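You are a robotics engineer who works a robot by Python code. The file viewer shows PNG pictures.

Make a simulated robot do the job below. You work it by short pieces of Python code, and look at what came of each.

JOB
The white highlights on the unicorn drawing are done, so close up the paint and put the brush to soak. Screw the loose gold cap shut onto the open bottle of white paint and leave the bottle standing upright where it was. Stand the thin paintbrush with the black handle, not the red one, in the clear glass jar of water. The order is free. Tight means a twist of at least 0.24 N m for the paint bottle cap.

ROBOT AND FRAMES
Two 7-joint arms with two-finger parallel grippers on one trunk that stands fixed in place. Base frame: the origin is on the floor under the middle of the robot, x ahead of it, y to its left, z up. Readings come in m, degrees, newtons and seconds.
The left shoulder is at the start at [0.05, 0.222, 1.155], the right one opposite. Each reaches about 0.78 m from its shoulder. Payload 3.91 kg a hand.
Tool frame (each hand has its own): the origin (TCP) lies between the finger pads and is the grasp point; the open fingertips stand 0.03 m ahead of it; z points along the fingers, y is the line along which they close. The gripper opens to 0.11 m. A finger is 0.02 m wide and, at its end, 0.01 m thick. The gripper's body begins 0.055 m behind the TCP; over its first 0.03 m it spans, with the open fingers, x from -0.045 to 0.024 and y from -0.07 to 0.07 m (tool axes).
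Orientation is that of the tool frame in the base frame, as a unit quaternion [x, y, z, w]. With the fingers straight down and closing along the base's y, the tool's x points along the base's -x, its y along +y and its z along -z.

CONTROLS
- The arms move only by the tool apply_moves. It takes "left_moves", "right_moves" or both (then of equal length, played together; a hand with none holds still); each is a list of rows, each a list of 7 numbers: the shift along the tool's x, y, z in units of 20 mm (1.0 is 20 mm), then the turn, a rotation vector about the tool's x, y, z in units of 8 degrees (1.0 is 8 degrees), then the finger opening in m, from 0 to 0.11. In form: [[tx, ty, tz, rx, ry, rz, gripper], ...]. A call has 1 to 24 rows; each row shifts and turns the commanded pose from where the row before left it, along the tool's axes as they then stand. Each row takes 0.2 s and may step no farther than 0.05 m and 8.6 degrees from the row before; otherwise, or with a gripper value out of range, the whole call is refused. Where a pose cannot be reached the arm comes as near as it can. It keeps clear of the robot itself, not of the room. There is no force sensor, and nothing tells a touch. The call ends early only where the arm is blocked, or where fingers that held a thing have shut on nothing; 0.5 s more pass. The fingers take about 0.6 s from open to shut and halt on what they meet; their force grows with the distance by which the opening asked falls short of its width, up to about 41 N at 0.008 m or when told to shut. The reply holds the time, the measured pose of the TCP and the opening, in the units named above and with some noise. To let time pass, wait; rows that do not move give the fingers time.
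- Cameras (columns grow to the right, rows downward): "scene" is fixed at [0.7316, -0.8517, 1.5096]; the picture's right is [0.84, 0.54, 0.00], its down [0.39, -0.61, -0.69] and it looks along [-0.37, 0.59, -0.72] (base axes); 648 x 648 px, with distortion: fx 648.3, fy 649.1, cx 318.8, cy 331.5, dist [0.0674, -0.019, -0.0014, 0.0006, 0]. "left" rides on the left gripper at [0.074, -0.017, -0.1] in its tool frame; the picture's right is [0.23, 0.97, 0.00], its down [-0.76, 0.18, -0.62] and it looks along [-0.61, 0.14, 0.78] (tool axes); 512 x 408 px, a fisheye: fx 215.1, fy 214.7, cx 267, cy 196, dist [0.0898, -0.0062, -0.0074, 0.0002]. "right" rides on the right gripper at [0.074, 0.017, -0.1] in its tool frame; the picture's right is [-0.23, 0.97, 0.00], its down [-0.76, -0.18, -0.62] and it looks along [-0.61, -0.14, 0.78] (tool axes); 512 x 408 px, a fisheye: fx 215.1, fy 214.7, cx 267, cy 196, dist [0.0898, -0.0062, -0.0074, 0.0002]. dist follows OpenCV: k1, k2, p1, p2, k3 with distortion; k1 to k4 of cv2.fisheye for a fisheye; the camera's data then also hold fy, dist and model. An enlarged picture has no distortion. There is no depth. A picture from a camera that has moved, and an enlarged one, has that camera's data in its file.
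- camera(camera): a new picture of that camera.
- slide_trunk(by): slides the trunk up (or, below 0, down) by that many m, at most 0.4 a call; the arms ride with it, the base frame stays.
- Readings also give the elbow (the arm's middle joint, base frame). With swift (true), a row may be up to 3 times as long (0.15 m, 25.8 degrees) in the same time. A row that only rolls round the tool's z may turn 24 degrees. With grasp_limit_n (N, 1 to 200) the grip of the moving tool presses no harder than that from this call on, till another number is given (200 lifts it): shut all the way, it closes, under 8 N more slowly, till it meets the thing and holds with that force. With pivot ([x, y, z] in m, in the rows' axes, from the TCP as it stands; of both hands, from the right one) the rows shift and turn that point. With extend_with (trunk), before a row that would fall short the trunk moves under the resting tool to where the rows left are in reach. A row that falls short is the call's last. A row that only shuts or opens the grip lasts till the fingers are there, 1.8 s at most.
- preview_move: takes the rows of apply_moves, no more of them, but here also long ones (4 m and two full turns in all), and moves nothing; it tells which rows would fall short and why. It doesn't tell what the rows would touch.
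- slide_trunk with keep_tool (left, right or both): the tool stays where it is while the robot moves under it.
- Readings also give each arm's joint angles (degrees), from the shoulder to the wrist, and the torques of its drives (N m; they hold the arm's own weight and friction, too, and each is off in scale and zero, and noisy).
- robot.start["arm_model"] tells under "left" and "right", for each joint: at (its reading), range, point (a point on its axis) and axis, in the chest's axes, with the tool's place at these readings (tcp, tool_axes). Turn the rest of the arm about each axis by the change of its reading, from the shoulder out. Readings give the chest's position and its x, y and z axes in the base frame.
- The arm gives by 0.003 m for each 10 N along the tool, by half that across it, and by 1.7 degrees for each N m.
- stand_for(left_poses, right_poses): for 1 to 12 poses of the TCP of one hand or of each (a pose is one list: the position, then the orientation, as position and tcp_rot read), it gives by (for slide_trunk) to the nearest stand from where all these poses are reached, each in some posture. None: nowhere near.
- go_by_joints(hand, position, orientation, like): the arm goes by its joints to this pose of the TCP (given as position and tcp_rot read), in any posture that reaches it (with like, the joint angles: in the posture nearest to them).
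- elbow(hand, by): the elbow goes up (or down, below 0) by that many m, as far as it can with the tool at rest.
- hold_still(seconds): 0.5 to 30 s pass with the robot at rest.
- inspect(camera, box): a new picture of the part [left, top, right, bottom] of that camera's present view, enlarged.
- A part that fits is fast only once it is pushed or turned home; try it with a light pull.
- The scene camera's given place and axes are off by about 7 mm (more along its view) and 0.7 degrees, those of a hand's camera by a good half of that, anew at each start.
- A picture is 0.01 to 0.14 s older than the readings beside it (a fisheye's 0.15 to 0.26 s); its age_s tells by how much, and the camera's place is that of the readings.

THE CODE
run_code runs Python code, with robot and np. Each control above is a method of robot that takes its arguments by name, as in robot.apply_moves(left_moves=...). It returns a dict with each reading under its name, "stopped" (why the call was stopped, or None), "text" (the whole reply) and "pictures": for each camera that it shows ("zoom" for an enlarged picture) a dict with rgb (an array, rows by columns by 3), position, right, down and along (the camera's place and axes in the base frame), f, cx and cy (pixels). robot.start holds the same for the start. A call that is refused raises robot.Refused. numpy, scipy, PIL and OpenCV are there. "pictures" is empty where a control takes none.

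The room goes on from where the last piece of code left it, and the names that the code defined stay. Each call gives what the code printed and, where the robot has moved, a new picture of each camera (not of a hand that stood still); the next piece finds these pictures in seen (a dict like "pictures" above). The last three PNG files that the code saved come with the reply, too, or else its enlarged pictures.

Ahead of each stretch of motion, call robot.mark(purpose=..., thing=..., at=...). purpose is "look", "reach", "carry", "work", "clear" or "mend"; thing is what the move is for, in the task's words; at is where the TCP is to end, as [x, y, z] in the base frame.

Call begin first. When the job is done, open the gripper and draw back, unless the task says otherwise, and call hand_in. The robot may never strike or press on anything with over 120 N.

Request:
begin()

```text
The code runs in /workdir/runs/start0.
t: 0.0
left_position: [0.3382, -0.0605, 1.0869]
left_tcp_rot: [-0.001, 1.0, -0.001, -0.001]
left_opening: 0.1099
left_joint angles: [108.9, 4.8, -85.8, 96.4, -70.7, 93.4, -87.1]
left_joint torques: [7.1, 1.52, 7.68, -2.4, 0.03, -0.01, 0.0]
left_elbow: [0.3321, 0.2267, 1.2505]
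right_position: [0.2313, -0.3309, 1.1075]
right_tcp_rot: [0.001, 1.0, -0.001, 0.0]
right_opening: 0.1096
right_joint angles: [43.2, 100.5, -9.8, 136.4, -59.2, 106.4, -133.9]
right_joint torques: [2.12, 7.37, 2.96, -2.88, 0.0, 0.01, -0.04]
right_elbow: [0.0276, -0.5122, 1.2068]
trunk travel left (down, up): [-0.397, 0.085]
chest position: [0.0002, -0.0009, 1.1555]
chest axes: [[1.0, 0.0, 0.0], [0.0, 1.0, 0.0], [0.0, 0.0, 1.0]]
at 0 s; pictures: scene, right, left
```

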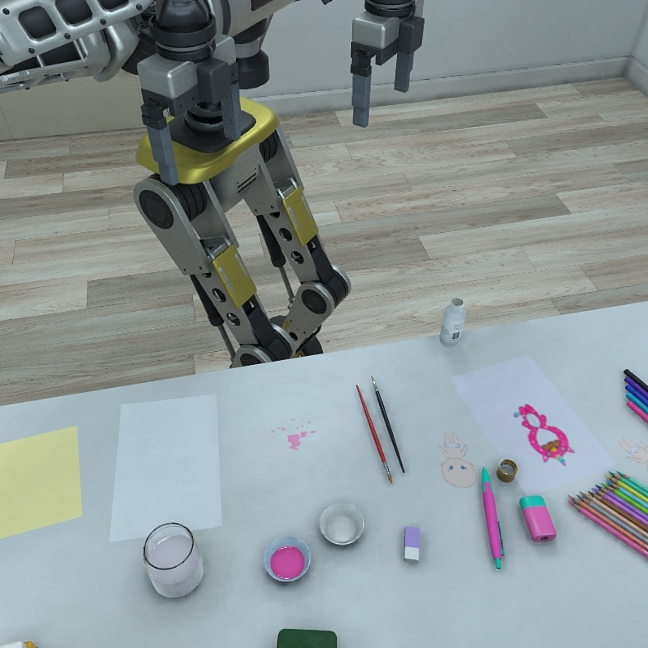

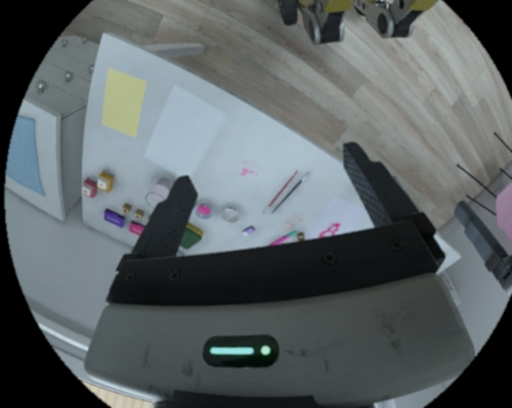

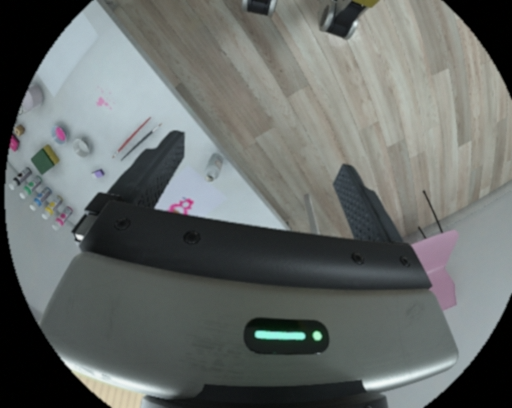

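```python
print(robot.start.keys())
print(robot.start['arm_model'])
for k,p in robot.start['pictures'].items():
    print(k,{a:(b if a!='rgb' else b.shape) for a,b in p.items()})
from PIL import Image
Z={}
for n,b in dict(bottle=[400,270,508,378],cap=[455,420,563,528],brush=[320,365,450,495]).items():
    r=robot.inspect(camera='scene',box=b)
    Z[n]=r['pictures']['zoom']
    print({a:(b if a!='rgb' else b.shape) for a,b in Z[n].items()})
```

```text
dict_keys(['stopped', 'text', 't', 'left_position', 'left_tcp_rot', 'left_opening', 'left_joint angles', 'left_joint torques', 'left_elbow', 'right_position', 'right_tcp_rot', 'right_opening', 'right_joint angles', 'right_joint torques', 'right_elbow', 'trunk travel left (down, up)', 'chest position', 'chest axes', 'pictures', 'arm_model'])
{'left': {'at': [108.87, 4.82, -85.78, 96.39, -70.65, 93.39, -87.05], 'range': [[-66.0, 170.0], [-23.0, 147.0], [-147.0, 147.0], [2.0, 144.0], [-164.0, 164.0], [-115.0, 115.0], [-172.0, 172.0]], 'point': [[0.05, 0.1578, 0.0], [0.05, 0.2222, 0.0], [0.1342, 0.2297, 0.0288], [0.3317, 0.2274, 0.0978], [0.346, 0.1349, 0.11], [0.3362, -0.0603, 0.1218], [0.3363, -0.0604, 0.0668]], 'axis': [[0.0, -1.0, 0.0], [-0.3234, 0.0, 0.9463], [-0.9429, -0.084, -0.3223], [0.3284, -0.0734, -0.9417], [0.0498, 0.9969, -0.0603], [0.9988, -0.0499, 0.0004], [-0.0003, 0.0011, 1.0]], 'slides': [False, False, False, False, False, False, False], 'tcp': [0.3363, -0.0605, -0.0682], 'tool_axes': [[-1.0, -0.0016, -0.0003], [-0.0016, 1.0, -0.0011], [0.0003, -0.0011, -1.0]]}, 'right': {'at': [43.16, 100.52, -9.85, 136.45, -59.18, 106.44, -133.92], 'range': [[-66.0, 170.0], [-23.0, 147.0], [-147.0, 147.0], [2.0, 144.0], [-164.0, 164.0], [-115.0, 115.0], [-172.0, 172.0]], 'point': [[0.05, -0.1578, 0.0], [0.05, -0.2222, 0.0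], [0.0388, -0.31, 0.0119], [0.0295, -0.5155, 0.0507], [0.1011, -0.4658, 0.0866], [0.2314, -0.3304, 0.1421], [0.2314, -0.3304, 0.0871]], 'axis': [[0.0, -1.0, 0.0], [-0.7294, 0.0, -0.6841], [-0.1249, -0.9832, 0.1332], [-0.5379, 0.1799, 0.8236], [0.665, 0.691, 0.2833], [-0.7206, 0.6934, 0.0], [0.0002, 0.0002, -1.0]], 'slides': [False, False, False, False, False, False, False], 'tcp': [0.2314, -0.3304, -0.0479], 'tool_axes': [[-1.0, -0.0003, -0.0002], [-0.0003, 1.0, 0.0002], [0.0002, 0.0002, -1.0]]}}
scene {'position': array([ 0.7316, -0.8517,  1.5096]), 'right': array([0.8439, 0.5365, 0.    ]), 'down': array([ 0.3865, -0.608 , -0.6935]), 'along': array([-0.3721,  0.5853, -0.7204]), 'f': 648.3, 'cx': 318.8, 'cy': 331.5, 'fy': 649.1, 'dist': array([ 0.0674, -0.019 , -0.0014,  0.0006,  0.    ]), 'model': 'radial', 'age_s': 0.031, 'rgb': (648, 648, 3)}
right {'position': array([ 0.1578, -0.3138,  1.2074]), 'right': array([2.266e-01, 9.740e-01, 3.000e-04]), 'down': array([ 0.7627, -0.1777,  0.622 ]), 'along': array([ 0.6059, -0.1407, -0.783 ]), 'f': 215.1, 'cx': 267.0, 'cy': 196.0, 'fy': 214.7, 'dist': array([ 0.0898, -0.0062, -0.0074,  0.0002]), 'model': 'fisheye', 'age_s': 0.237, 'rgb': (408, 512, 3)}
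left {'position': array([ 0.2611, -0.0772,  1.1867]), 'right': array([-2.293e-01,  9.734e-01,  3.000e-04]), 'down': array([0.7615, 0.1792, 0.6228]), 'along': array([ 0.6062,  0.143 , -0.7823]), 'f': 215.1, 'cx': 267.0, 'cy': 196.0, 'fy': 214.7, 'dist': array([ 0.0898, -0.0062, -0.0074,  0.0002]), 'model': 'fisheye', 'age_s': 0.174, 'rgb': (408, 512, 3)}
{'position': array([ 0.7316, -0.8517,  1.5096]), 'right': array([0.8439, 0.5365, 0.    ]), 'down': array([ 0.3865, -0.608 , -0.6935]), 'along': array([-0.3721,  0.5853, -0.7204]), 'f': 3902.6, 'cx': -485.9, 'cy': 368.6, 'age_s': 0.031, 'rgb': (648, 648, 3)}
{'position': array([ 0.7316, -0.8517,  1.5096]), 'right': array([0.8439, 0.5365, 0.    ]), 'down': array([ 0.3865, -0.608 , -0.6935]), 'along': array([-0.3721,  0.5853, -0.7204]), 'f': 3920.3, 'cx': -815.2, 'cy': -529.9, 'age_s': 0.031, 'rgb': (648, 648, 3)}
{'position': array([ 0.7316, -0.8517,  1.5096]), 'right': array([0.8439, 0.5365, 0.    ]), 'down': array([ 0.3865, -0.608 , -0.6935]), 'along': array([-0.3721,  0.5853, -0.7204]), 'f': 3240.8, 'cx': -5.8, 'cy': -166.6, 'age_s': 0.031, 'rgb': (648, 648, 3)}
at 0 s; pictures: 002_zoom.png, 003_zoom.png, 004_zoom.png
```

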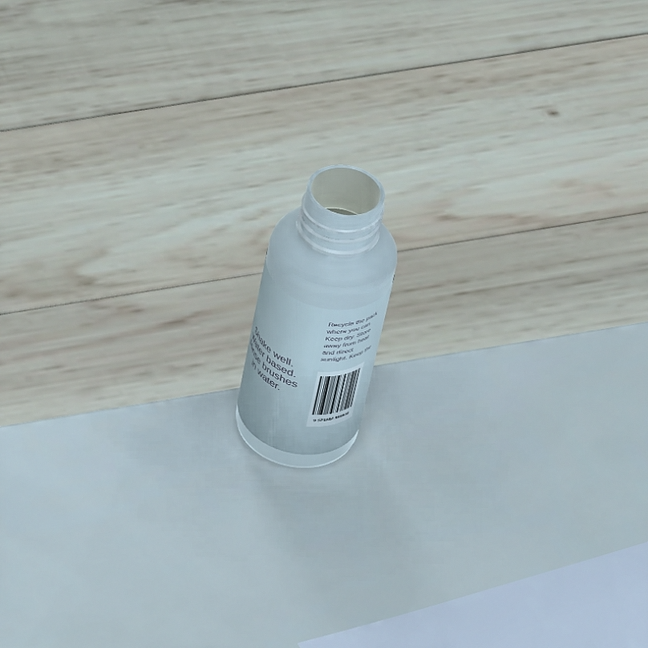

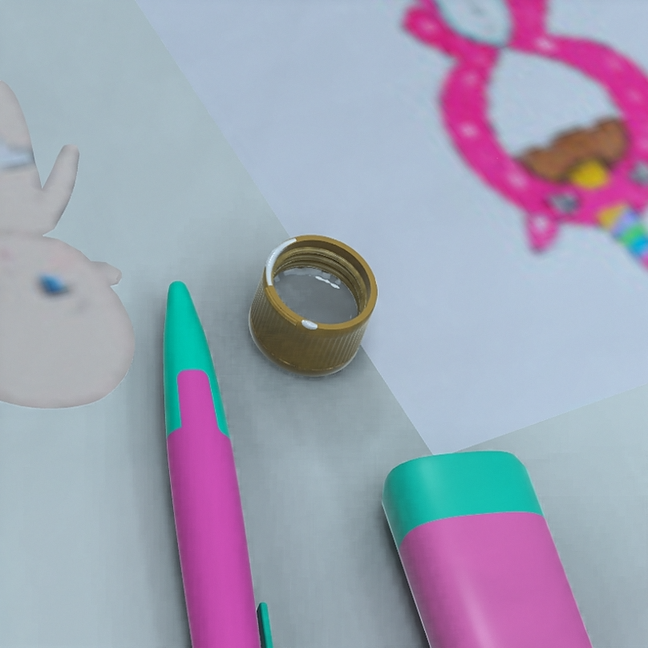

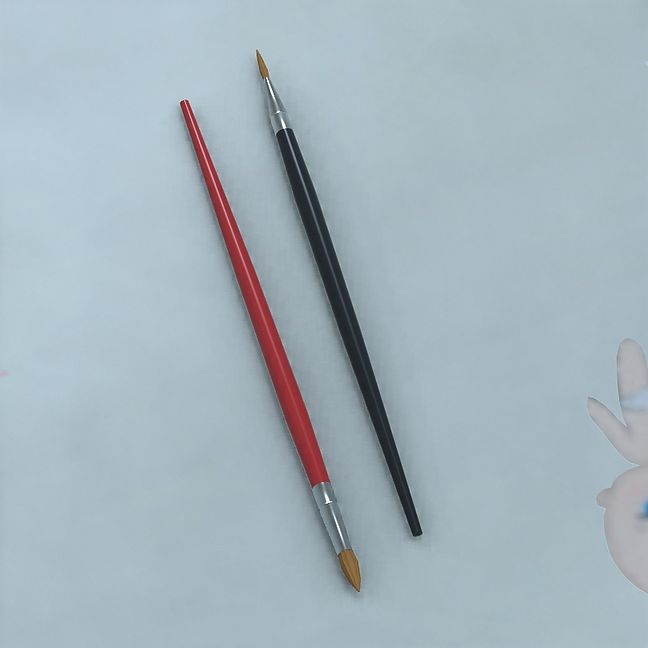

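```python
for n,(c,b) in dict(jar=('scene',[120,505,228,613]),r1=('right',[140,130,340,280]),l1=('left',[70,90,240,230])).items():
    r=robot.inspect(camera=c,box=b)
    Z[n]=r['pictures']['zoom']
    print({a:(b if a!='rgb' else b.shape) for a,b in Z[n].items()})
```

```text
{'position': array([ 0.7316, -0.8517,  1.5096]), 'right': array([0.8439, 0.5365, 0.    ]), 'down': array([ 0.3865, -0.608 , -0.6935]), 'along': array([-0.3721,  0.5853, -0.7204]), 'f': 3920.3, 'cx': 1191.4, 'cy': -1036.6, 'age_s': 0.031, 'rgb': (648, 648, 3)}
{'position': array([ 0.1578, -0.3138,  1.2074]), 'right': array([2.266e-01, 9.740e-01, 3.000e-04]), 'down': array([ 0.7627, -0.1777,  0.622 ]), 'along': array([ 0.6059, -0.1407, -0.783 ]), 'f': 492.4, 'cx': 332.8, 'cy': 230.7, 'age_s': 0.237, 'rgb': (512, 512, 3)}
{'position': array([ 0.2611, -0.0772,  1.1867]), 'right': array([-2.293e-01,  9.734e-01,  3.000e-04]), 'down': array([0.7615, 0.1792, 0.6228]), 'along': array([ 0.6062,  0.143 , -0.7823]), 'f': 442.5, 'cx': 567.9, 'cy': 363.7, 'age_s': 0.174, 'rgb': (512, 512, 3)}
at 0 s; pictures: 005_zoom.png, 006_zoom.png, 007_zoom.png
```

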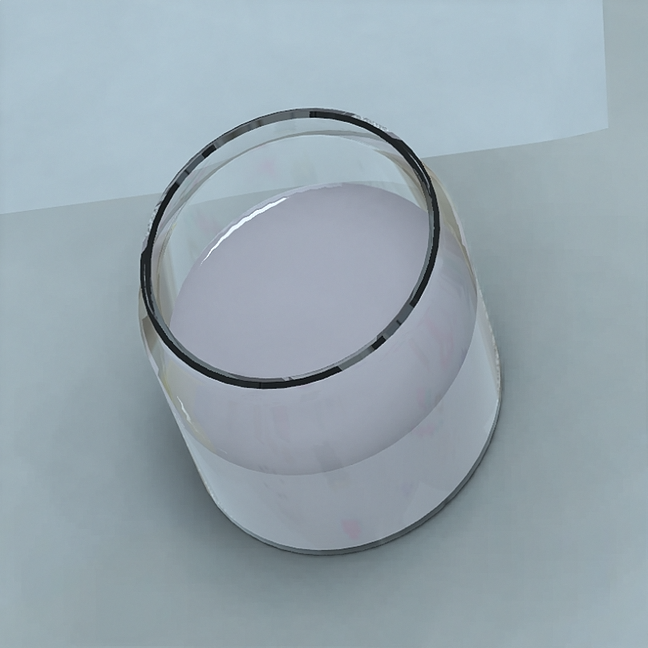

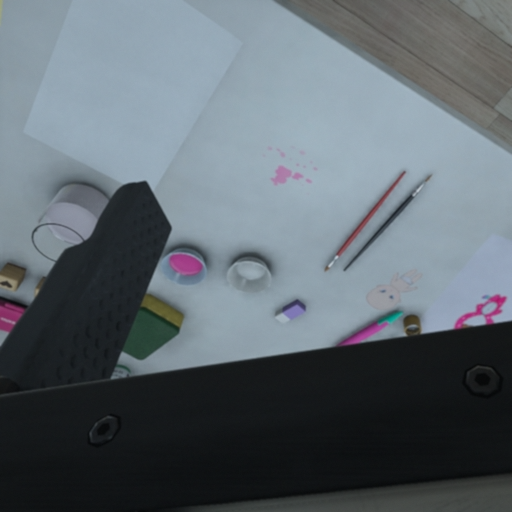

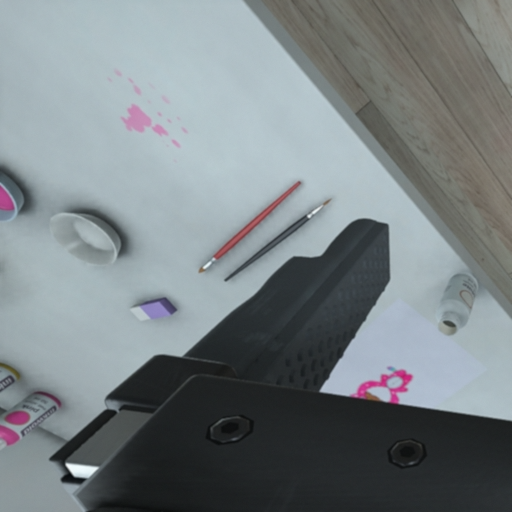

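```python
import cv2
from scipy.spatial.transform import Rotation as Rot
def ray(p,u,v):
    if 'dist' in p and p.get('model') in ('radial','fisheye'):
        K=np.array([[p['f'],0,p['cx']],[0,p['fy'],p['cy']],[0,0,1.]])
        pt=np.array([[[u,v]]],float)
        if p['model']=='fisheye': x,y=cv2.fisheye.undistortPoints(pt,K,np.array(p['dist'],float))[0,0]
        else: x,y=cv2.undistortPoints(pt,K,np.array(p['dist'],float))[0,0]
    else:
        x,y=(u-p['cx'])/p['f'],(v-p['cy'])/p['f']
    d=np.array(p['along'])+x*np.array(p['right'])+y*np.array(p['down'])
    return np.array(p['position']),d/np.linalg.norm(d)
def tri(*rs):
    A=np.zeros((3,3));b=np.zeros(3)
    for o,d in rs:
        M=np.eye(3)-np.outer(d,d);A+=M;b+=M@o
    X=np.linalg.solve(A,b)
    return X,[round(float(np.linalg.norm(np.cross(X-o,d))),4) for o,d in rs]
def onz(r,z):
    o,d=r;return o+d*(z-o[2])/d[2]
def proj(p,X):
    X=np.atleast_2d(X)-np.array(p['position'])
    c=np.stack([X@p['right'],X@p['down'],X@p['along']],1)
    if p.get('model')=='fisheye':
        K=np.array([[p['f'],0,p['cx']],[0,p['fy'],p['cy']],[0,0,1.]])
        return cv2.fisheye.projectPoints(c[None],np.zeros(3),np.zeros(3),K,np.array(p['dist'],float))[0][0]
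    if p.get('model')=='radial':
        K=np.array([[p['f'],0,p['cx']],[0,p['fy'],p['cy']],[0,0,1.]])
        return cv2.projectPoints(c,np.zeros(3),np.zeros(3),K,np.array(p['dist'],float))[0][:,0]
    return np.stack([c[:,0]/c[:,2]*p['f']+p['cx'],c[:,1]/c[:,2]*p['f']+p['cy']],1)
np.set_printoptions(precision=4,suppress=True)
S=robot.start['pictures']
pts={'blk_tip':[(Z['brush'],257.5,49),(Z['r1'],431,175),(Z['l1'],331.5,199.5)],
'blk_end':[(Z['brush'],418,535),(Z['r1'],344.5,270),(Z['l1'],225,280.5)],
'red_end':[(Z['brush'],184,101),(Z['r1'],405,171.5),(Z['l1'],300,181.5)],
'red_tip':[(Z['brush'],359,592),(Z['r1'],325,271),(Z['l1'],198,272.5)],
'stain':[(S['scene'],293.5,440),(Z['r1'],282,176),(Z['l1'],136,119)],
'bottle_top':[(Z['bottle'],346,190),(Z['l1'],448,327)],
'cap_top':[(Z['cap'],320,283),(Z['r1'],413.5,329.5)],
'paper':[(S['scene'],216,395),(Z['r1'],242,44)],
'paper2':[(S['scene'],110,541),(Z['r1'],24,132)],
'paperU':[(S['scene'],452,376.5),(Z['r1'],496,234.5),(Z['l1'],399,299)],
}
for k,v in pts.items():
    print(k,tri(*[ray(*a) for a in v]))
    if len(v)==3:
        print('   ',tri(ray(*v[0]),ray(*v[1]))[0],tri(ray(*v[0]),ray(*v[2]))[0],tri(ray(*v[1]),ray(*v[2]))[0])
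```

```text
blk_tip (array([ 0.4566, -0.2711,  0.7509]), [0.0015, 0.0044, 0.0041])
    [ 0.4578 -0.2739  0.7554] [ 0.4549 -0.2683  0.7487] [ 0.4596 -0.2727  0.7448]
blk_end (array([ 0.576 , -0.3942,  0.7482]), [0.0006, 0.0027, 0.0026])
    [ 0.5763 -0.3956  0.7511] [ 0.5751 -0.3927  0.7463] [ 0.5788 -0.396   0.7446]
red_end (array([ 0.4468, -0.2989,  0.749 ]), [0.0012, 0.0039, 0.004])
    [ 0.4484 -0.3009  0.7527] [ 0.4451 -0.2968  0.7466] [ 0.4479 -0.2999  0.7462]
red_tip (array([ 0.5709, -0.4189,  0.7497]), [0.0004, 0.0023, 0.0022])
    [ 0.5714 -0.4199  0.7521] [ 0.5702 -0.4177  0.748 ] [ 0.5727 -0.4202  0.7474]
stain (array([ 0.4223, -0.4311,  0.7496]), [0.0002, 0.0029, 0.0028])
    [ 0.4234 -0.4323  0.7523] [ 0.4209 -0.4301  0.7475] [ 0.4229 -0.4318  0.7483]
bottle_top (array([ 0.5229, -0.1344,  0.8286]), [0.002, 0.002])
cap_top (array([ 0.6905, -0.3246,  0.7675]), [0.0006, 0.0006])
paper (array([ 0.281 , -0.4271,  0.7507]), [0.0, 0.0])
paper2 (array([ 0.3144, -0.6742,  0.7503]), [0.0001, 0.0001])
paperU (array([ 0.5593, -0.2061,  0.7478]), [0.002, 0.0034, 0.0047])
    [ 0.5611 -0.2074  0.751 ] [ 0.5581 -0.2045  0.7454] [ 0.5573 -0.2067  0.7492]
at 0 s; pictures: none, as the robot has not moved
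```

```python
from scipy.optimize import least_squares
def circfit(p,uv,z):
    P=np.array([onz(ray(p,*a),z)[:2] for a in uv])
    s=least_squares(lambda q:np.linalg.norm(P-q[:2],axis=1)-q[2],[*P.mean(0),0.01])
    return s.x,np.abs(s.fun).max()
zt=0.748
bb=[(236,418),(245,443),(270,461),(300,468),(330,463),(351,447),(358,432)]
bt=[(307,187),(318,169),(341,164),(368,172),(385,193),(376,210),(349,218),(320,208)]
print('bottle base',circfit(Z['bottle'],bb,zt))
for z in (0.82,0.825,0.83,0.835,0.84): print(z,circfit(Z['bottle'],bt,z))
cb=[(249,322),(259,350),(283,369),(311,376),(341,370),(360,349)]
ct=[(263,277),(277,247),(312,235),(355,249),(377,287),(364,319),(326,332),(284,316)]
print('cap base',circfit(Z['cap'],cb,zt))
for z in (0.76,0.765,0.77): print(z,circfit(Z['cap'],ct,z))
jb=[(220,510),(270,545),(330,555),(400,536),(460,490),(495,435),(503,385)]
jt=[(140,280),(162,200),(230,131),(310,108),(390,132),(438,205),(425,290),(365,355),(265,389),(180,360)]
print('jar base',circfit(Z['jar'],jb,zt))
for z in (0.81,0.82,0.83,0.84): print(z,circfit(Z['jar'],jt,z))
for n,uv in dict(tip=(257.5,49),fer0=(266,79),fer1=(284,130),end=(418,535),rend=(184,101),rtip=(359,592),rfer=(321,484)).items(): print(n,onz(ray(Z['brush'],*uv),zt+0.003))
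for uv in [(0,406),(230,369),(440,335),(647,301)]: print('edge',onz(ray(S['scene'],*uv),zt))
for n,uv in dict(pentip=(177,283),pen=(222,646),shL=(385,478),shR=(520,457)).items(): print(n,onz(ray(Z['cap'],*uv),zt+0.007))
# top view
def topview(p,x0,x1,y0,y1,z,res=0.0008):
    xs=np.arange(x1,x0,-res);ys=np.arange(y1,y0,-res)
    X,Y=np.meshgrid(xs,ys,indexing='ij')
    uv=proj(p,np.stack([X.ravel(),Y.ravel(),np.full(X.size,z)],1)).reshape(*X.shape,2).astype(np.float32)
    im=cv2.remap(p['rgb'],uv[...,0],uv[...,1],cv2.INTER_CUBIC).copy()
    for x in np.arange(np.ceil(x0*10)/10,x1,0.1):
        r=int((x1-x)/res);cv2.line(im,(0,r),(im.shape[1],r),(0,0,255),1);cv2.putText(im,'x%.1f'%x,(2,r-2),0,0.5,(255,0,0))
    for y in np.arange(np.ceil(y0*10)/10,y1,0.1):
        c=int((y1-y)/res);cv2.line(im,(c,0),(c,im.shape[0]),(0,0,255),1);cv2.putText(im,'y%.1f'%y,(c+2,12),0,0.5,(255,0,0))
    return im
Image.fromarray(topview(S['scene'],0.2,0.9,-0.8,0.1,zt,0.001)).save('top.png')
```

```text
bottle base (array([ 0.5255, -0.138 ,  0.0161]), np.float64(0.000265236586577601))
0.82 (array([ 0.5214, -0.1235,  0.0099]), np.float64(0.00018634836907017137))
0.825 (array([ 0.523 , -0.1288,  0.0099]), np.float64(0.00018499723528959955))
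0.83 (array([ 0.5245, -0.1341,  0.0098]), np.float64(0.00018364610152353522))
0.835 (array([ 0.526 , -0.1394,  0.0097]), np.float64(0.00018229496774476925))
0.84 (array([ 0.5275, -0.1446,  0.0096]), np.float64(0.00018094383398008923))
cap base (array([ 0.691 , -0.323 ,  0.0123]), np.float64(0.0001938641921958896))
0.76 (array([ 0.6903, -0.3186,  0.0124]), np.float64(0.0004691665021490706))
0.765 (array([ 0.6906, -0.3221,  0.0124]), np.float64(0.0004660370573331789))
0.77 (array([ 0.6909, -0.3257,  0.0123]), np.float64(0.00046290761250820586))
jar base (array([ 0.4093, -0.6585,  0.031 ]), np.float64(0.00025794165661474633))
0.81 (array([ 0.4069, -0.6573,  0.0278]), np.float64(0.0003851962526475461))
0.82 (array([ 0.4115, -0.66  ,  0.0274]), np.float64(0.00037969030314621843))
0.83 (array([ 0.4161, -0.6628,  0.027 ]), np.float64(0.0003741843535658776))
0.84 (array([ 0.4208, -0.6656,  0.0266]), np.float64(0.0003686784040358819))
tip [ 0.4567 -0.2694  0.751 ]
fer0 [ 0.4646 -0.2783  0.751 ]
fer1 [ 0.4788 -0.2927  0.751 ]
end [ 0.5764 -0.3952  0.751 ]
rend [ 0.448  -0.2991  0.751 ]
rtip [ 0.5712 -0.4191  0.751 ]
rfer [ 0.5468 -0.3952  0.751 ]
edge [ 0.0288 -0.6075  0.748 ]
edge [ 0.2656 -0.3742  0.748 ]
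edge [ 0.508  -0.1344  0.748 ]
edge [0.7652 0.122  0.748 ]
pentip [ 0.6632 -0.3322  0.755 ]
pen [ 0.7049 -0.4088  0.755 ]
shL [ 0.7195 -0.3536  0.755 ]
shR [ 0.7422 -0.3332  0.755 ]
at 0 s; pictures: top.png
```

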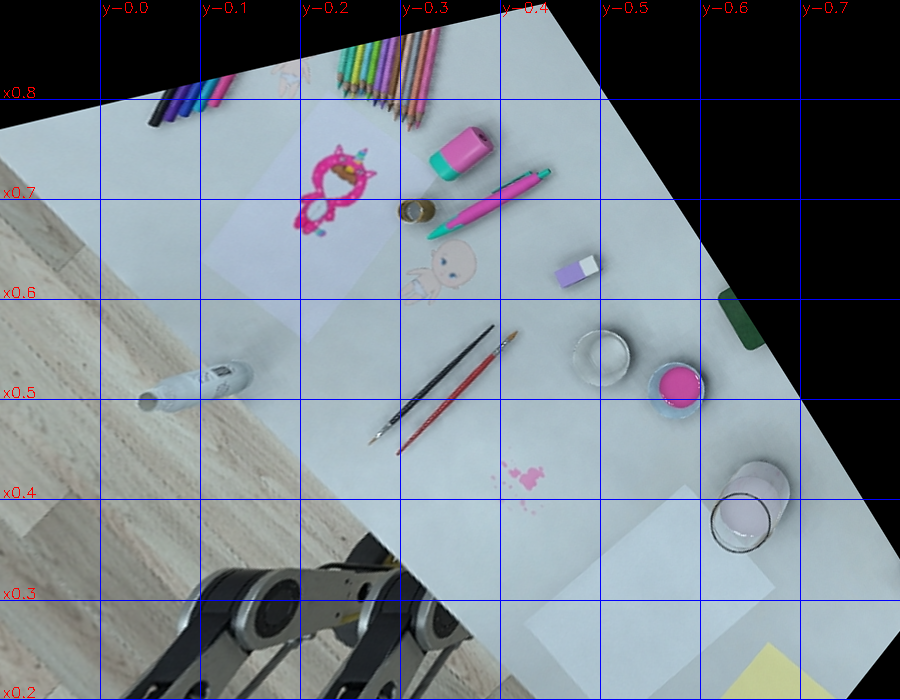

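```python
AM=robot.start['arm_model']
def fk(h,q,chest=(0,0,1.155),allp=False):
    m=AM[h];R=np.eye(3);t=np.zeros(3);P=[]
    for i in range(7):
        a=np.array(m['axis'][i]);a=a/np.linalg.norm(a);p=np.array(m['point'][i])
        P.append(R@p+t+chest)
        Ri=Rot.from_rotvec(a*np.radians(q[i]-m['at'][i])).as_matrix()
        t=R@(p-Ri@p)+t;R=R@Ri
    pos=R@np.array(m['tcp'])+t+chest;RR=R@np.array(m['tool_axes']).T
    return (pos,RR,np.array(P)) if allp else (pos,RR)
def ik(h,pos,R,chest,q0,w=0.0005):
    m=AM[h];lo,hi=np.array(m['range']).T
    def f(q):
        p,r=fk(h,q,chest)
        return np.r_[(p-pos)*10,Rot.from_matrix(r.T@R).as_rotvec(),w*np.radians(q-q0)]
    s=least_squares(f,np.clip(q0,lo+1,hi-1),bounds=(lo,hi),x_scale=57.)
    return s.x,np.linalg.norm(s.fun[:6])
def ori(yaw,pitch,camup):
    # fingers point along yaw, pitched below horizontal; camup: tool +x on the upper/far side
    y,p=np.radians([yaw,pitch])
    z=np.array([np.cos(y)*np.cos(p),np.sin(y)*np.cos(p),-np.sin(p)])
    x=np.array([np.cos(y)*np.sin(p),np.sin(y)*np.sin(p),np.cos(p)])*(1 if camup else -1)
    return np.stack([x,np.cross(z,x),z],1)
rng=np.random.default_rng(0)
def sols(h,pos,R,cz,n=12):
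    lo,hi=np.array(AM[h]['range']).T;out=[]
    for i in range(n):
        q,e=ik(h,pos,R,(0,0,cz),lo+(hi-lo)*(0.2+0.6*rng.random(7)))
        if e<0.003: out.append((np.round(q),np.round(fk(h,q,(0,0,cz),True)[2][3],2)))
    return sorted(out,key=lambda a:a[1][2])
cap0=np.array([0.691,-0.323,0.76]);bot=np.array([0.5255,-0.138,0.748])
tests={'brush camnear':('right',np.array([0.53,-0.345,0.78]),ori(-46,90,False)),
'brush camfar':('right',np.array([0.53,-0.345,0.78]),ori(-46,90,True)),
'jar camdown':('right',np.array([0.42,-0.67,0.86]),ori(-50,25,False)),
'jar camup':('right',np.array([0.42,-0.67,0.86]),ori(-50,25,True)),
'cap camdown':('right',cap0-0.02*ori(10,50,False)[:,2],ori(10,50,False)),
'cap camup':('right',cap0-0.02*ori(10,50,True)[:,2],ori(10,50,True)),
'R top':('right',bot+[0,0,0.115],ori(0,90,False)),
'L hold camup':('left',bot+[0,0,0.035],ori(-45,5,True)),
'L hold camdown':('left',bot+[0,0,0.035],ori(-45,15,False)),
'L place camup':('left',bot+[0,0,0.11],ori(-45,45,True)),
'L place camdown':('left',bot+[0,0,0.11],ori(-45,45,False)),
'L top':('left',bot+[0,0,0.115],ori(-45,90,False)),
}
for k,(h,p,R) in tests.items():
    s=sols(h,p,R,1.075,8);print(k,len(s))
    for a in s[::2]: print('    ',*a)
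r=robot.inspect(camera='scene',box=[250,485,380,615])
r=robot.inspect(camera='scene',box=[320,0,450,130]);Z['Lg']=r['pictures']['zoom']
r=robot.inspect(camera='scene',box=[100,10,280,190]);Z['Rg']=r['pictures']['zoom']
```

```text
brush camnear 7
     [  46.    1.   24.   69.  -17. -112.   22.] [ 0.28 -0.24  0.88]
     [  55.   41.  -47.   69. -121.   96. -118.] [ 0.25 -0.41  0.95]
     [ 76. -20.  87.  69. -78. -83.  -3.] [ 0.33 -0.14  1.01]
     [  87.   47. -107.   69.   95.  -72.   67.] [ 0.27 -0.43  1.06]
brush camfar 8
     [  52.   39.  -41.   69.   55.  -98. -120.] [ 0.25 -0.4   0.94]
     [  53.   40.  -43.   69. -123.   97.   61.] [ 0.25 -0.4   0.94]
     [  58.   43.  -53.   69.   64.  -93. -117.] [ 0.25 -0.41  0.96]
     [  85.   47. -102.   69.  -88.   74.   67.] [ 0.27 -0.43  1.05]
jar camdown 7
     [ 13.  23.  44.  94.   2. -54.   5.] [ 0.13 -0.35  0.82]
     [ 16.  20.  47.  94.   1. -54.   1.] [ 0.14 -0.34  0.82]
     [ -4.  43.  29.  94.   6. -53.  38.] [ 0.05 -0.43  0.86]
     [  75.   93. -102.   94.    9.  -45.  104.] [ 0.05 -0.52  1.07]
jar camup 4
     [ 57.   2.  85.  94.  -7. -52. 123.] [ 0.3  -0.25  0.92]
     [-66.  85.  42.  94.   9. -46. -81.] [ 0.05 -0.52  1.06]
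cap camdown 8
     [ 47.  12.   6.  51.  20. -63. -25.] [ 0.28 -0.29  0.89]
     [ 48.  21. -14.  51.  34. -58. -15.] [ 0.27 -0.32  0.9 ]
     [ 54.  31. -41.  51.  52. -50.  -4.] [ 0.27 -0.37  0.93]
     [ 66.  38. -73.  51.  72. -40.   4.] [ 0.28 -0.39  0.98]
cap camup 6
     [ 50.   2.  28.  51.   2. -65. 143.] [ 0.29 -0.24  0.9 ]
     [ 51.  28. -31.  51.  46. -54. 172.] [ 0.27 -0.35  0.92]
     [ 75.  38. -95.  51. -94.  32.   6.] [ 0.29 -0.39  1.01]
R top 6
     [  60.   16.  -42.   77.   49. -115.   39.] [ 0.31 -0.29  0.94]
     [ 81.  27. -79.  77.  80. -95.  49.] [ 0.32 -0.34  1.03]
     [  94.   27. -101.   77.  -84.   82. -131.] [ 0.32 -0.34  1.09]
L hold camup 8
     [ 18.  -9. -34.  73.  52. -13. 131.] [0.16 0.16 0.8 ]
     [  17.  -11.  -32.   73. -127.   14.  -53.] [0.15 0.16 0.8 ]
     [ 12. -23. -15.  73.  57. -26. 103.] [0.12 0.1  0.81]
     [  22.   -5.  -42.   73. -145.    8.  -24.] [0.17 0.18 0.81]
L hold camdown 6
     [ 21.  -8. -37.  78.  22. -25. -16.] [0.17 0.17 0.81]
     [ 25.  -3. -45.  78.  16. -23.  -0.] [0.19 0.19 0.81]
     [ 35.   4. -61.  78.  -1. -21.  34.] [0.23 0.23 0.84]
L place camup 7
     [ 35. -21. -29.  81.   8. -77. 172.] [0.22 0.11 0.86]
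     [  62.    3.  -70.   81.   39.  -61. -152.] [0.32 0.22 0.94]
     [  70.    5.  -81.   81. -135.   55.   36.] [0.33 0.23 0.98]
     [  79.    5.  -92.   81. -129.   49.   43.] [0.34 0.23 1.02]
L place camdown 7
     [ 35. -21. -29.  81.   8. -77.  -8.] [0.22 0.11 0.86]
     [ 43. -10. -43.  81.  20. -73.   6.] [0.26 0.16 0.87]
     [ 50.  -4. -52.  81.  28. -70.  14.] [0.28 0.18 0.89]
     [ 118.  -17. -146.   81. -134.    8.  -72.] [0.31 0.13 1.19]
L top 0
at 0 s; pictures: 008_zoom.png, 009_zoom.png, 010_zoom.png
```

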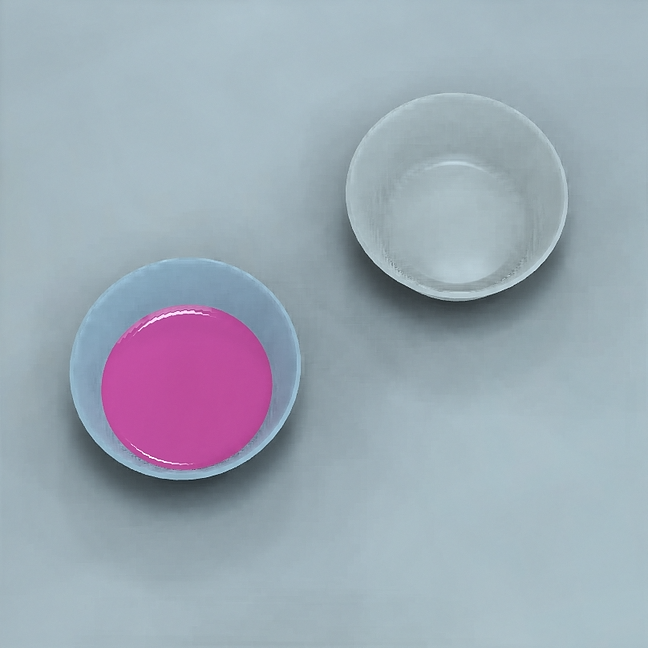

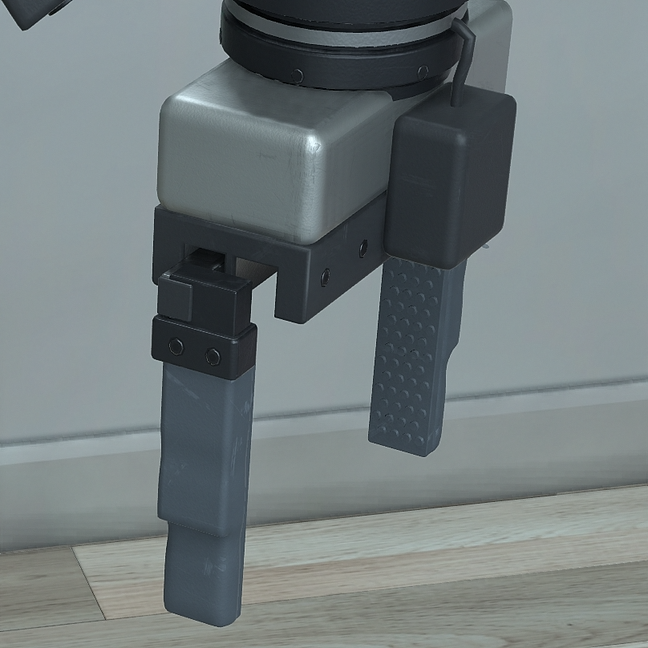

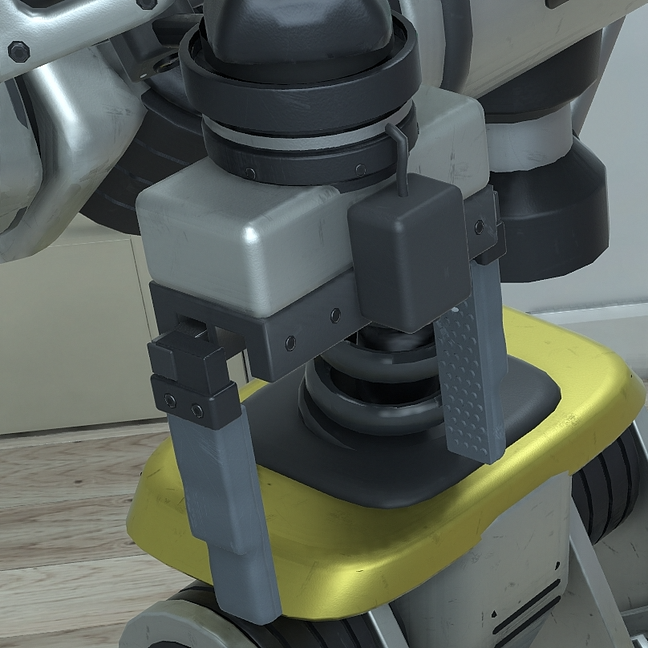

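```python
from scipy.spatial.transform import RotationSpline, Slerp
from scipy.interpolate import CubicSpline, PchipInterpolator
last=robot.start
def meas(h,r=None):
    r=r or last
    return np.array(r[h+'_position'],float),Rot.from_quat(r[h+'_tcp_rot']).as_matrix()
CMD={h:[*meas(h),0.11] for h in ('left','right')}
def curve(start,wps,vmax,wmax):
    P=np.array([start[0]]+[w[0] for w in wps],float);Rs=Rot.from_matrix([start[1]]+[w[1] for w in wps]);G=np.array([start[2]]+[w[2] for w in wps])
    d=np.maximum(np.maximum(np.linalg.norm(np.diff(P,axis=0),axis=1)/vmax,np.degrees((Rs[:-1].inv()*Rs[1:]).magnitude())/wmax),1e-3)
    t=np.r_[0,np.cumsum(d)]
    fp=PchipInterpolator(t,P);fr=Slerp(t,Rs)
    tt=np.linspace(0,t[-1],600);pp=fp(tt);rr=fr(tt)
    c=np.maximum(np.maximum(np.linalg.norm(np.diff(pp,axis=0),axis=1)/vmax,np.degrees((rr[:-1].inv()*rr[1:]).magnitude())/wmax),1e-9)
    c=np.r_[0,np.cumsum(c)]
    def at(s):
        u=min(np.interp(s*c[-1],c,tt),t[-1]);return fp(u),fr(u).as_matrix(),float(np.interp(u,t,G))
    return at,c[-1]
def prof(n):
    k=np.arange(n);w=np.minimum(1,np.minimum((k+1)/2.2,(n-k)/3.0));return w
def mkrows(start,poses):
    p,R=start[0],start[1];rows=[]
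    for p2,R2,g in poses:
        rows.append([*(R.T@(p2-p)/0.02),*(np.degrees(Rot.from_matrix(R.T@R2).as_rotvec())/8),float(np.clip(g,0,0.11))]);p,R=p2,R2
    return [[float(x) for x in r] for r in rows]
def plan(vmax=0.045,wmax=8.4,nmin=2,start=None,**hands):
    start=start or CMD
    cs={h:curve(start[h],w,vmax,wmax) for h,w in hands.items()}
    L=max(c[1] for c in cs.values());n=nmin
    while prof(n).sum()<L:n+=1
    s=np.cumsum(prof(n))/prof(n).sum()
    return {h:[c[0](x) for x in s] for h,c in cs.items()}
LOG=[]
def report(r,hs=('left','right')):
    print('t',r['t'],'stopped',r['stopped'],'chest',r['chest position'])
    for h in hs:
        p,R=meas(h,r)
        print(h,p,'err',p-CMD[h][0],'rot err',np.degrees(Rot.from_matrix(CMD[h][1].T@R).as_rotvec()).round(2),'open',r[h+'_opening'],'\n   q',r[h+'_joint angles'],'tau',r[h+'_joint torques'],'elbow',r[h+'_elbow'])
def run(poses,quiet=False,**kw):
    global last
    n=len(next(iter(poses.values())))
    for i in range(0,n,24):
        a={h+'_moves':mkrows(CMD[h],v[i:i+24]) for h,v in poses.items()}
        last=robot.apply_moves(**a,**kw);LOG.append(last)
        for h,v in poses.items(): CMD[h]=list(v[i:i+24][-1])
        if last['stopped']: print(last['text']);break
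    if not quiet: print('rows',n);report(last,list(poses))
    return last
def prev(h,wps):
    r=robot.preview_move(**{h+'_moves':mkrows(CMD[h],wps)});print(r['text'])
btip=np.array([0.4567,-0.2700,0.751]);bend=np.array([0.5764,-0.3952,0.751]);bu=(bend-btip)/np.linalg.norm(bend-btip)
byaw=np.degrees(np.arctan2(bu[1],bu[0]));gp=btip+0.108*bu;print(byaw,gp)
for yaw in (-46,-25,-5):
    Rj=ori(yaw,25,False)
    prev('right',[(gp+[0,0,0.1],ori(byaw,90,False),0.02),(gp+[0,0,0.028],ori(byaw,90,False),0.02),(gp+[0,0,0.1],ori(byaw,80,False),0.02),(np.array([0.42,-0.66,0.95]),Rj,0.02),(np.array([0.42,-0.66,0.86]),Rj,0.02)])
    for a in sols('right',np.array([0.42,-0.66,0.86]),Rj,1.085,10): print(*a)
```

```text
-46.28654072420806 [ 0.5313 -0.3481  0.751 ]
right hand would fall short: row 4, 5 (row 4: joint 5 at its end (1 is at the shoulder); short by 0.024 m and 4.0 degrees; another posture of the arm reaches the last pose; with extend_with the robot looks for a place from which the rows are in reach)
[ 32.   8.  64.  95.   2. -55. -31.] [ 0.21 -0.28  0.84]
[ -0.  34.  36.  95.   9. -51.  21.] [ 0.07 -0.4   0.84]
[ -6.  41.  31.  95.   9. -49.  32.] [ 0.05 -0.42  0.87]
[-18.  57.  24.  95.   9. -46.  56.] [ 0.02 -0.48  0.93]
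[ 80.   4. 108.  95.  -7. -53. -92.] [ 0.34 -0.26  1.03]
[  88.   94. -116.   95.    5.  -42.  105.] [ 0.05 -0.52  1.08]
[ 66.  94. -95.  95.   4. -42. 107.] [ 0.05 -0.52  1.08]
[ 21.  95. -54.  95.   4. -41. 112.] [ 0.06 -0.52  1.1 ]
right hand would fall short: row 5 (row 5: joint 3, 5 at its end (1 is at the shoulder); short by 0.056 m and 0.0 degrees; another posture of the arm reaches the last pose; with extend_with the robot looks for a place from which the rows are in reach)
[ 16.  23.  58.  89.  35. -62. -37.] [ 0.14 -0.35  0.83]
[  15.   24.   56.   89. -144.   61.  145.] [ 0.13 -0.36  0.83]
[-18.  49.  36.  89.  49. -35.   2.] [ 0.01 -0.46  0.9 ]
[-17.  49.  36.  89.  49. -35.   1.] [ 0.01 -0.46  0.9 ]
[-59.  75.  40.  89.  19. -14.  68.] [ 0.   -0.51  1.04]
[ 119.  104. -138.   89. -164.   13. -107.] [ 0.   -0.51  1.04]
[-63.  76.  43.  89.  15. -13.  75.] [ 0.   -0.51  1.05]
[ 106.  102. -130.   89.    3.  -13.   90.] [ 0.01 -0.52  1.06]
[ 46.  98. -82.  89. -29. -15. 134.] [ 0.04 -0.52  1.1 ]
every row is in reach
[  15.   33.   58.   75. -123.   72.  124.] [ 0.12 -0.4   0.86]
[  2.  41.  49.  75.  71. -60. -50.] [ 0.07 -0.43  0.87]
[ 31.  26.  71.  75.  39. -84. -67.] [ 0.19 -0.37  0.87]
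[ 36.  25.  75.  75.  33. -87. -71.] [ 0.21 -0.37  0.88]
[-17.  54.  38.  75.  94. -42. -46.] [ 0.02 -0.47  0.92]
[-53.  76.  37.  75. -26.  19. 105.] [ 0.01 -0.51  1.04]
[-66.  79.  43.  75.  -8.  18.  91.] [ 0.02 -0.52  1.05]
[ 59.  97. -94.  75.  31.  20.  63.] [ 0.04 -0.52  1.09]
[ 37.  97. -76.  75.  41.  21.  56.] [ 0.04 -0.52  1.1 ]
[ 26.  97. -67.  75.  45.  22.  54.] [ 0.05 -0.52  1.11]
at 0 s; pictures: scene
```

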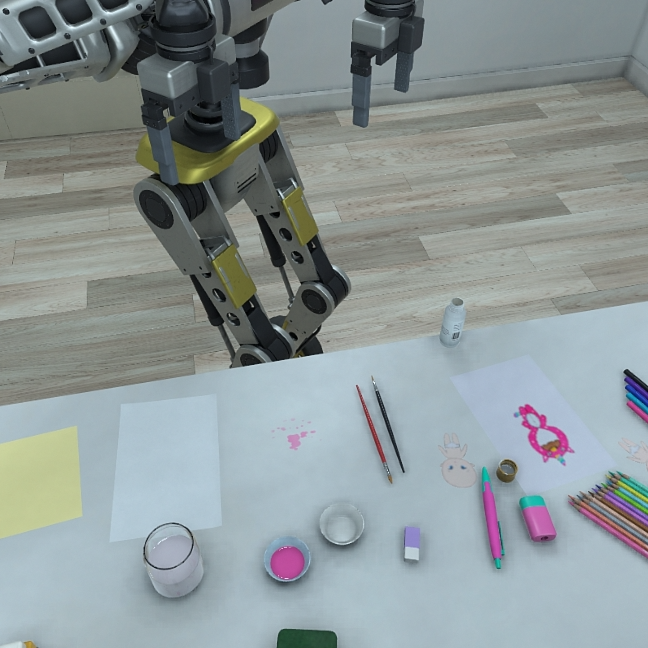

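```python
import time
thR,thL=55,25
def capframeR(): # tool R axes in cap frame (Z' = closed end)
    c,s=np.cos(np.radians(thR)),np.sin(np.radians(thR))
    z=np.array([c,0,s]);x=np.array([-s,0,c]);return np.stack([x,np.cross(z,x),z],1)
def capframeL(side): return ori(90*side,thL,False)
def jac(h,q,cz):
    m=AM[h];R=np.eye(3);t=np.zeros(3);A=[];P=[]
    for i in range(7):
        a=np.array(m['axis'][i]);a/=np.linalg.norm(a);p=np.array(m['point'][i]);A.append(R@a);P.append(R@p+t)
        Ri=cv2.Rodrigues(a*np.radians(q[i]-m['at'][i]))[0];t=R@(p-Ri@p)+t;R=R@Ri
    pos=R@np.array(m['tcp'])+t;A=np.array(A);P=np.array(P)
    return pos+[0,0,cz],R@np.array(m['tool_axes']).T,np.r_[np.cross(A,pos-P).T,0.2*A.T],P+[0,0,cz]
def track(h,q,poses,cz):
    lo,hi=np.array(AM[h]['range']).T;q=np.array(q,float);Q=[];E=0
    for p,R,_ in poses:
        for it in range(4):
            pp,RR,J,P=jac(h,q,cz);e=np.r_[p-pp,0.2*cv2.Rodrigues(R@RR.T)[0].ravel()]
            Ji=J.T@np.linalg.inv(J@J.T+2e-5*np.eye(6));u=(2*q-lo-hi)/(hi-lo)
            dq=Ji@e+(np.eye(7)-Ji@J)@(-0.08*u**7)*(it<2)
            q=np.clip(q+np.clip(np.degrees(dq),-12,12),lo,hi)
        E=max(E,np.linalg.norm(e));Q.append(q.copy())
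    Q=np.array(Q);return Q,E,np.minimum(Q-lo,hi-Q).min(0)
cz=1.085
Rc=ori(10,thR,False);Rpl=ori(-30,thL,False);Rtop=ori(20,90,False)
def ang(A,B): return np.degrees(Rot.from_matrix(A.T@B).magnitude())
cands=[]
Gs=Rot.random(60000,random_state=1)
for side in (1,-1):
    RR=Gs*Rot.from_matrix(capframeR());RL=Gs*Rot.from_matrix(capframeL(side))
    f=lambda A,B:np.degrees((Rot.from_matrix(A).inv()*B).magnitude())
    a=np.stack([f(Rc,RR),f(Rtop,RR),f(ori(0,90,False),RL),f(Rpl,RL)],1)
    zR=RR.apply([0,0,1.]);zL=RL.apply([0,0,1.])
    cost=(a**2).sum(1)**.5+1000*(zL[:,1]>-0.4)+1000*(zR[:,1]<0.3)+1000*(zL[:,0]<0.2)+1000*(zR[:,0]<0.)
    for i in np.argsort(cost)[:5]:
        print(side,a[i].round(),'zR',zR[i].round(2),'zL',zL[i].round(2),'a',Gs[i].apply([0,0,1.]).round(2));cands.append((side,Gs[i].as_matrix()))
st={'right':CMD['right']}
seq=[(gp+[0,0,0.1],ori(byaw,90,False),0.02),(gp+[0,0,0.028],ori(byaw,90,False),0.02),(gp+[0,0,0.1],ori(byaw,80,False),0.02),(np.array([0.41,-0.66,0.95]),ori(5,25,False),0.02),(np.array([0.41,-0.66,0.86]),ori(5,25,False),0.02),(np.array([0.38,-0.66,0.9]),ori(5,25,False),0.02),(cap0-0.08*Rc[:,2],Rc,0.04),(cap0-0.025*Rc[:,2],Rc,0.04)]
Q,E,M=track('right',last['right_joint angles'],plan(right=seq)['right'],cz);print(Q[::3].round(),E,M.round());qcap=Q[-1]
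H=np.array([0.53,-0.22,0.97])
for side,G in cands:
    RR=G@capframeR();RL=G@capframeL(side)
    Q1,E1,M1=track('right',qcap,plan(start={'right':seq[-1]},right=[(H-0.025*RR[:,2],RR,0)])['right'],cz)
    Q2,E2,M2=track('left',last['left_joint angles'],plan(left=[(H-0.02*RL[:,2],RL,0)])['left'],cz)
    Q3,E3,M3=track('left',Q2[-1],plan(start={'left':(H-0.02*RL[:,2],RL,0)},left=[(bot+[0,0,0.11],Rpl,0),(bot+[0,0,0.04],Rpl,0)])['left'],cz)
    print(side,'R',Q1[-1].round(),round(E1,4),M1.min().round(),'L',Q2[-1].round(),round(E2,4),M2.min().round(),Q3[-1].round(),round(E3,4),M3.min().round())
```

```text
1 [ 76. 106.  76. 109.] zR [0.84 0.5  0.21] zL [ 0.21 -0.83 -0.52] a [ 0.56  0.79 -0.23]
1 [ 75. 104.  77. 111.] zR [0.83 0.53 0.17] zL [ 0.22 -0.82 -0.53] a [ 0.52  0.82 -0.25]
1 [ 70. 100.  84. 114.] zR [0.81 0.57 0.13] zL [ 0.26 -0.88 -0.4 ] a [ 0.51  0.79 -0.34]
1 [ 73. 103.  83. 110.] zR [0.8  0.56 0.2 ] zL [ 0.28 -0.88 -0.38] a [ 0.55  0.78 -0.3 ]
1 [ 68.  98.  87. 115.] zR [0.81 0.57 0.13] zL [ 0.26 -0.91 -0.31] a [ 0.54  0.75 -0.38]
-1 [118. 111. 116.  65.] zR [ 0.1   0.99 -0.01] zL [ 0.8  -0.42  0.42] a [-0.29  0.86  0.42]
-1 [121. 113. 112.  63.] zR [0.09 1.   0.02] zL [ 0.83 -0.43  0.37] a [-0.28  0.84  0.46]
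-1 [111. 107. 126.  70.] zR [0.14 0.99 0.  ] zL [ 0.68 -0.45  0.59] a [-0.34  0.87  0.34]
-1 [114. 110. 119.  73.] zR [ 0.23  0.96 -0.17] zL [ 0.75 -0.46  0.47] a [-0.16  0.94  0.29]
-1 [107. 104. 129.  77.] zR [ 0.21  0.97 -0.11] zL [ 0.65 -0.43  0.63] a [-0.27  0.93  0.24]
[[  43.  100.  -10.  127.  -43.  103. -134.]
 [  43.  100.  -10.  115.  -43.  103. -134.]
 [  43.  100.  -10.  108.  -43.   99. -134.]
 [  43.  100.  -10.  110.  -43.   64. -134.]
 [ -63.  147.   20.   76.  -51.   47. -116.]
 [ -41.  138.    9.   98.  -79.   34. -109.]
 [  -9.  116.  -17.  101.  -90.   23. -138.]
 [  81.  104.  -90.   84.  -54.   31. -172.]
 [ 170.  128. -135.   71.  -88.   60. -172.]
 [ 162.  125. -135.   84.  -91.   60. -172.]
 [ 145.   99. -147.   96.  -87.   32. -172.]
 [ 115.   66. -140.   92. -100.   21. -153.]
 [  94.   40. -123.   61.  -78.   30. -169.]] 0.3524238799695255 [ 0.  0.  0. 17. 64. 12.  0.]
1 R [   7.   54.  -19.  114. -131.   -6. -132.] 0.0103 0.0 L [ 85.   1. -83.  66. -82.  37. -73.] 0.0 17.0 [  87.   -8. -131.   79. -164.   49.  -57.] 0.0498 0.0
1 R [   3.   30.    3.  113.  -87.   26. -172.] 0.0564 0.0 L [ 86.   1. -84.  67. -83.  37. -67.] 0.0 17.0 [  87.   -8. -132.   79. -164.   49.  -56.] 0.0491 0.0
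1 R [   5.   31.    3.  113.  -87.   30. -172.] 0.0757 0.0 L [ 81.   4. -83.  72. -87.  27. -67.] 0.0 17.0 [  86.   -8. -131.   79. -164.   49.  -58.] 0.0507 0.0
1 R [  66.   73.  -94.  111.  -95.  -34. -156.] 0.0116 0.0 L [ 81.   4. -83.  73. -91.  26. -67.] 0.0 17.0 [  86.   -7. -130.   79. -164.   49.  -58.] 0.0512 0.0
1 R [  22.   68.  -38.  113. -114.  -12. -149.] 0.0098 0.0 L [ 77.   5. -80.  73. -86.  23. -73.] 0.0 18.0 [  85.   -7. -129.   79. -164.   49.  -59.] 0.0525 0.0
-1 R [  57.   52.  -56.   64.  -21.   78. -133.] 0.0314 0.0 L [ 100.  -23. -147.   72. -164.   92.   21.] 0.1814 0.0 [  96.  -19. -147.   79. -164.   47.  -37.] 0.1638 0.0
-1 R [  56.   51.  -54.   63.  -21.   80. -131.] 0.0324 0.0 L [ 102.  -23. -147.   74. -164.   89.   19.] 0.1681 0.0 [  96.  -19. -147.   79. -164.   47.  -38.] 0.1517 0.0
-1 R [  52.   52.  -48.   67.  -24.   75. -144.] 0.0364 0.0 L [  90.  -23. -147.   63. -164.   99.   21.] 0.2335 0.0 [  96.  -19. -147.   79. -164.   47.  -38.] 0.2117 0.0
-1 R [  65.   62.  -68.   77.  -21.   62. -130.] 0.0237 0.0 L [  98.  -23. -147.   70. -164.   93.   35.] 0.196 0.0 [  96.  -19. -147.   79. -164.   47.  -37.] 0.1799 0.0
-1 R [  58.   59.  -58.   75.  -23.   66. -142.] 0.0278 0.0 L [  87.  -23. -147.   59. -164.  102.   28.] 0.2495 0.0 [  96.  -18. -147.   79. -164.   47.  -38.] 0.2276 0.0
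at 0 s; pictures: none, as the robot has not moved
```

```python
def pv(h,wps,dz=0):
    w=[(p+[0,0,dz],R,g) for p,R,g in wps]
    return robot.preview_move(**{h+'_moves':mkrows(CMD[h],w)})['text'].split('\n')[0][:170]
G=cands[0][1]
RR=G@capframeR();RL=G@capframeL(1)
for dz in (0.05,0.1,0.15,0.2):
    s=seq+[(cap0-0.025*Rc[:,2]+[0,0,0.05],Rc,0),(H-0.025*RR[:,2],RR,0),(H-0.08*RR[:,2],RR,0),(bot+[0,-0.03,0.2],Rtop,0),(bot+[0,0,0.11],Rtop,0)]
    print(dz,'R',pv('right',s,dz))
    for yw in (-30,-45,-60,-75):
        Rp=ori(yw,thL,False)
        s=[(H-0.08*RL[:,2],RL,0),(H-0.02*RL[:,2],RL,0),(bot+[0,0,0.12]-0.02*Rp[:,2],Rp,0),(bot+[0,0,0.085]-0.02*Rp[:,2],Rp,0),(bot+[0,0,0.04]-0.01*Rp[:,2],Rp,0)]
        print('    L',yw,pv('left',s,dz))
```

```text
0.05 R right hand would fall short: row 4, 5, 6, 7, 8, 9 (row 4: joint 7 at its end (1 is at the shoulder); short by 0.097 m and 20.0 degrees; another posture of the arm reaches
    L -30 left hand would fall short: row 4, 5 (row 4: joint 3, 5 at its end (1 is at the shoulder); short by 0.024 m and 1.0 degrees; another posture of the arm reaches the last p
    L -45 left hand would fall short: row 4, 5 (row 4: joint 5 at its end (1 is at the shoulder); short by 0.03 m and 0.0 degrees; another posture of the arm reaches the last pose;
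    L -60 every row is in reach
    L -75 left hand would fall short: row 3, 4, 5 (row 3: joint 7 at its end (1 is at the shoulder); short by 0.033 m and 31.0 degrees; another posture of the arm reaches the last 
0.1 R right hand would fall short: row 4, 5, 6, 7, 8, 9, 10, 12, 13 (row 4: joint 7 at its end (1 is at the shoulder); short by 0.098 m and 20.0 degrees; another posture of the
    L -30 left hand would fall short: row 5 (row 5: joint 3, 5 at its end (1 is at the shoulder); short by 0.021 m and 1.0 degrees; another posture of the arm reaches the last pose
    L -45 left hand would fall short: row 5 (row 5: joint 5 at its end (1 is at the shoulder); short by 0.024 m and 0.0 degrees; another posture of the arm reaches the last pose; w
    L -60 every row is in reach
    L -75 left hand would fall short: row 3, 4, 5 (row 3: joint 7 at its end (1 is at the shoulder); short by 0.028 m and 26.0 degrees; another posture of the arm reaches the last 
0.15 R right hand would fall short: row 4, 5, 6, 7, 8, 9, 12, 13 (row 4: joint 7 at its end (1 is at the shoulder); short by 0.102 m and 21.0 degrees; another posture of the arm
    L -30 every row is in reach
    L -45 every row is in reach
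    L -60 every row is in reach
    L -75 left hand would fall short: row 3, 4, 5 (row 3: joint 7 at its end (1 is at the shoulder); short by 0.024 m and 23.0 degrees; another posture of the arm reaches the last 
0.2 R right hand would fall short: row 4, 5, 6, 7, 8, 9, 12, 13 (row 4: joint 7 at its end (1 is at the shoulder); short by 0.102 m and 21.0 degrees; another posture of the arm
    L -30 every row is in reach
    L -45 every row is in reach
    L -60 every row is in reach
    L -75 left hand would fall short: row 3, 4, 5 (row 3: joint 7 at its end (1 is at the shoulder); short by 0.022 m and 21.0 degrees; another posture of the arm reaches the last
at 0 s; pictures: scene
```

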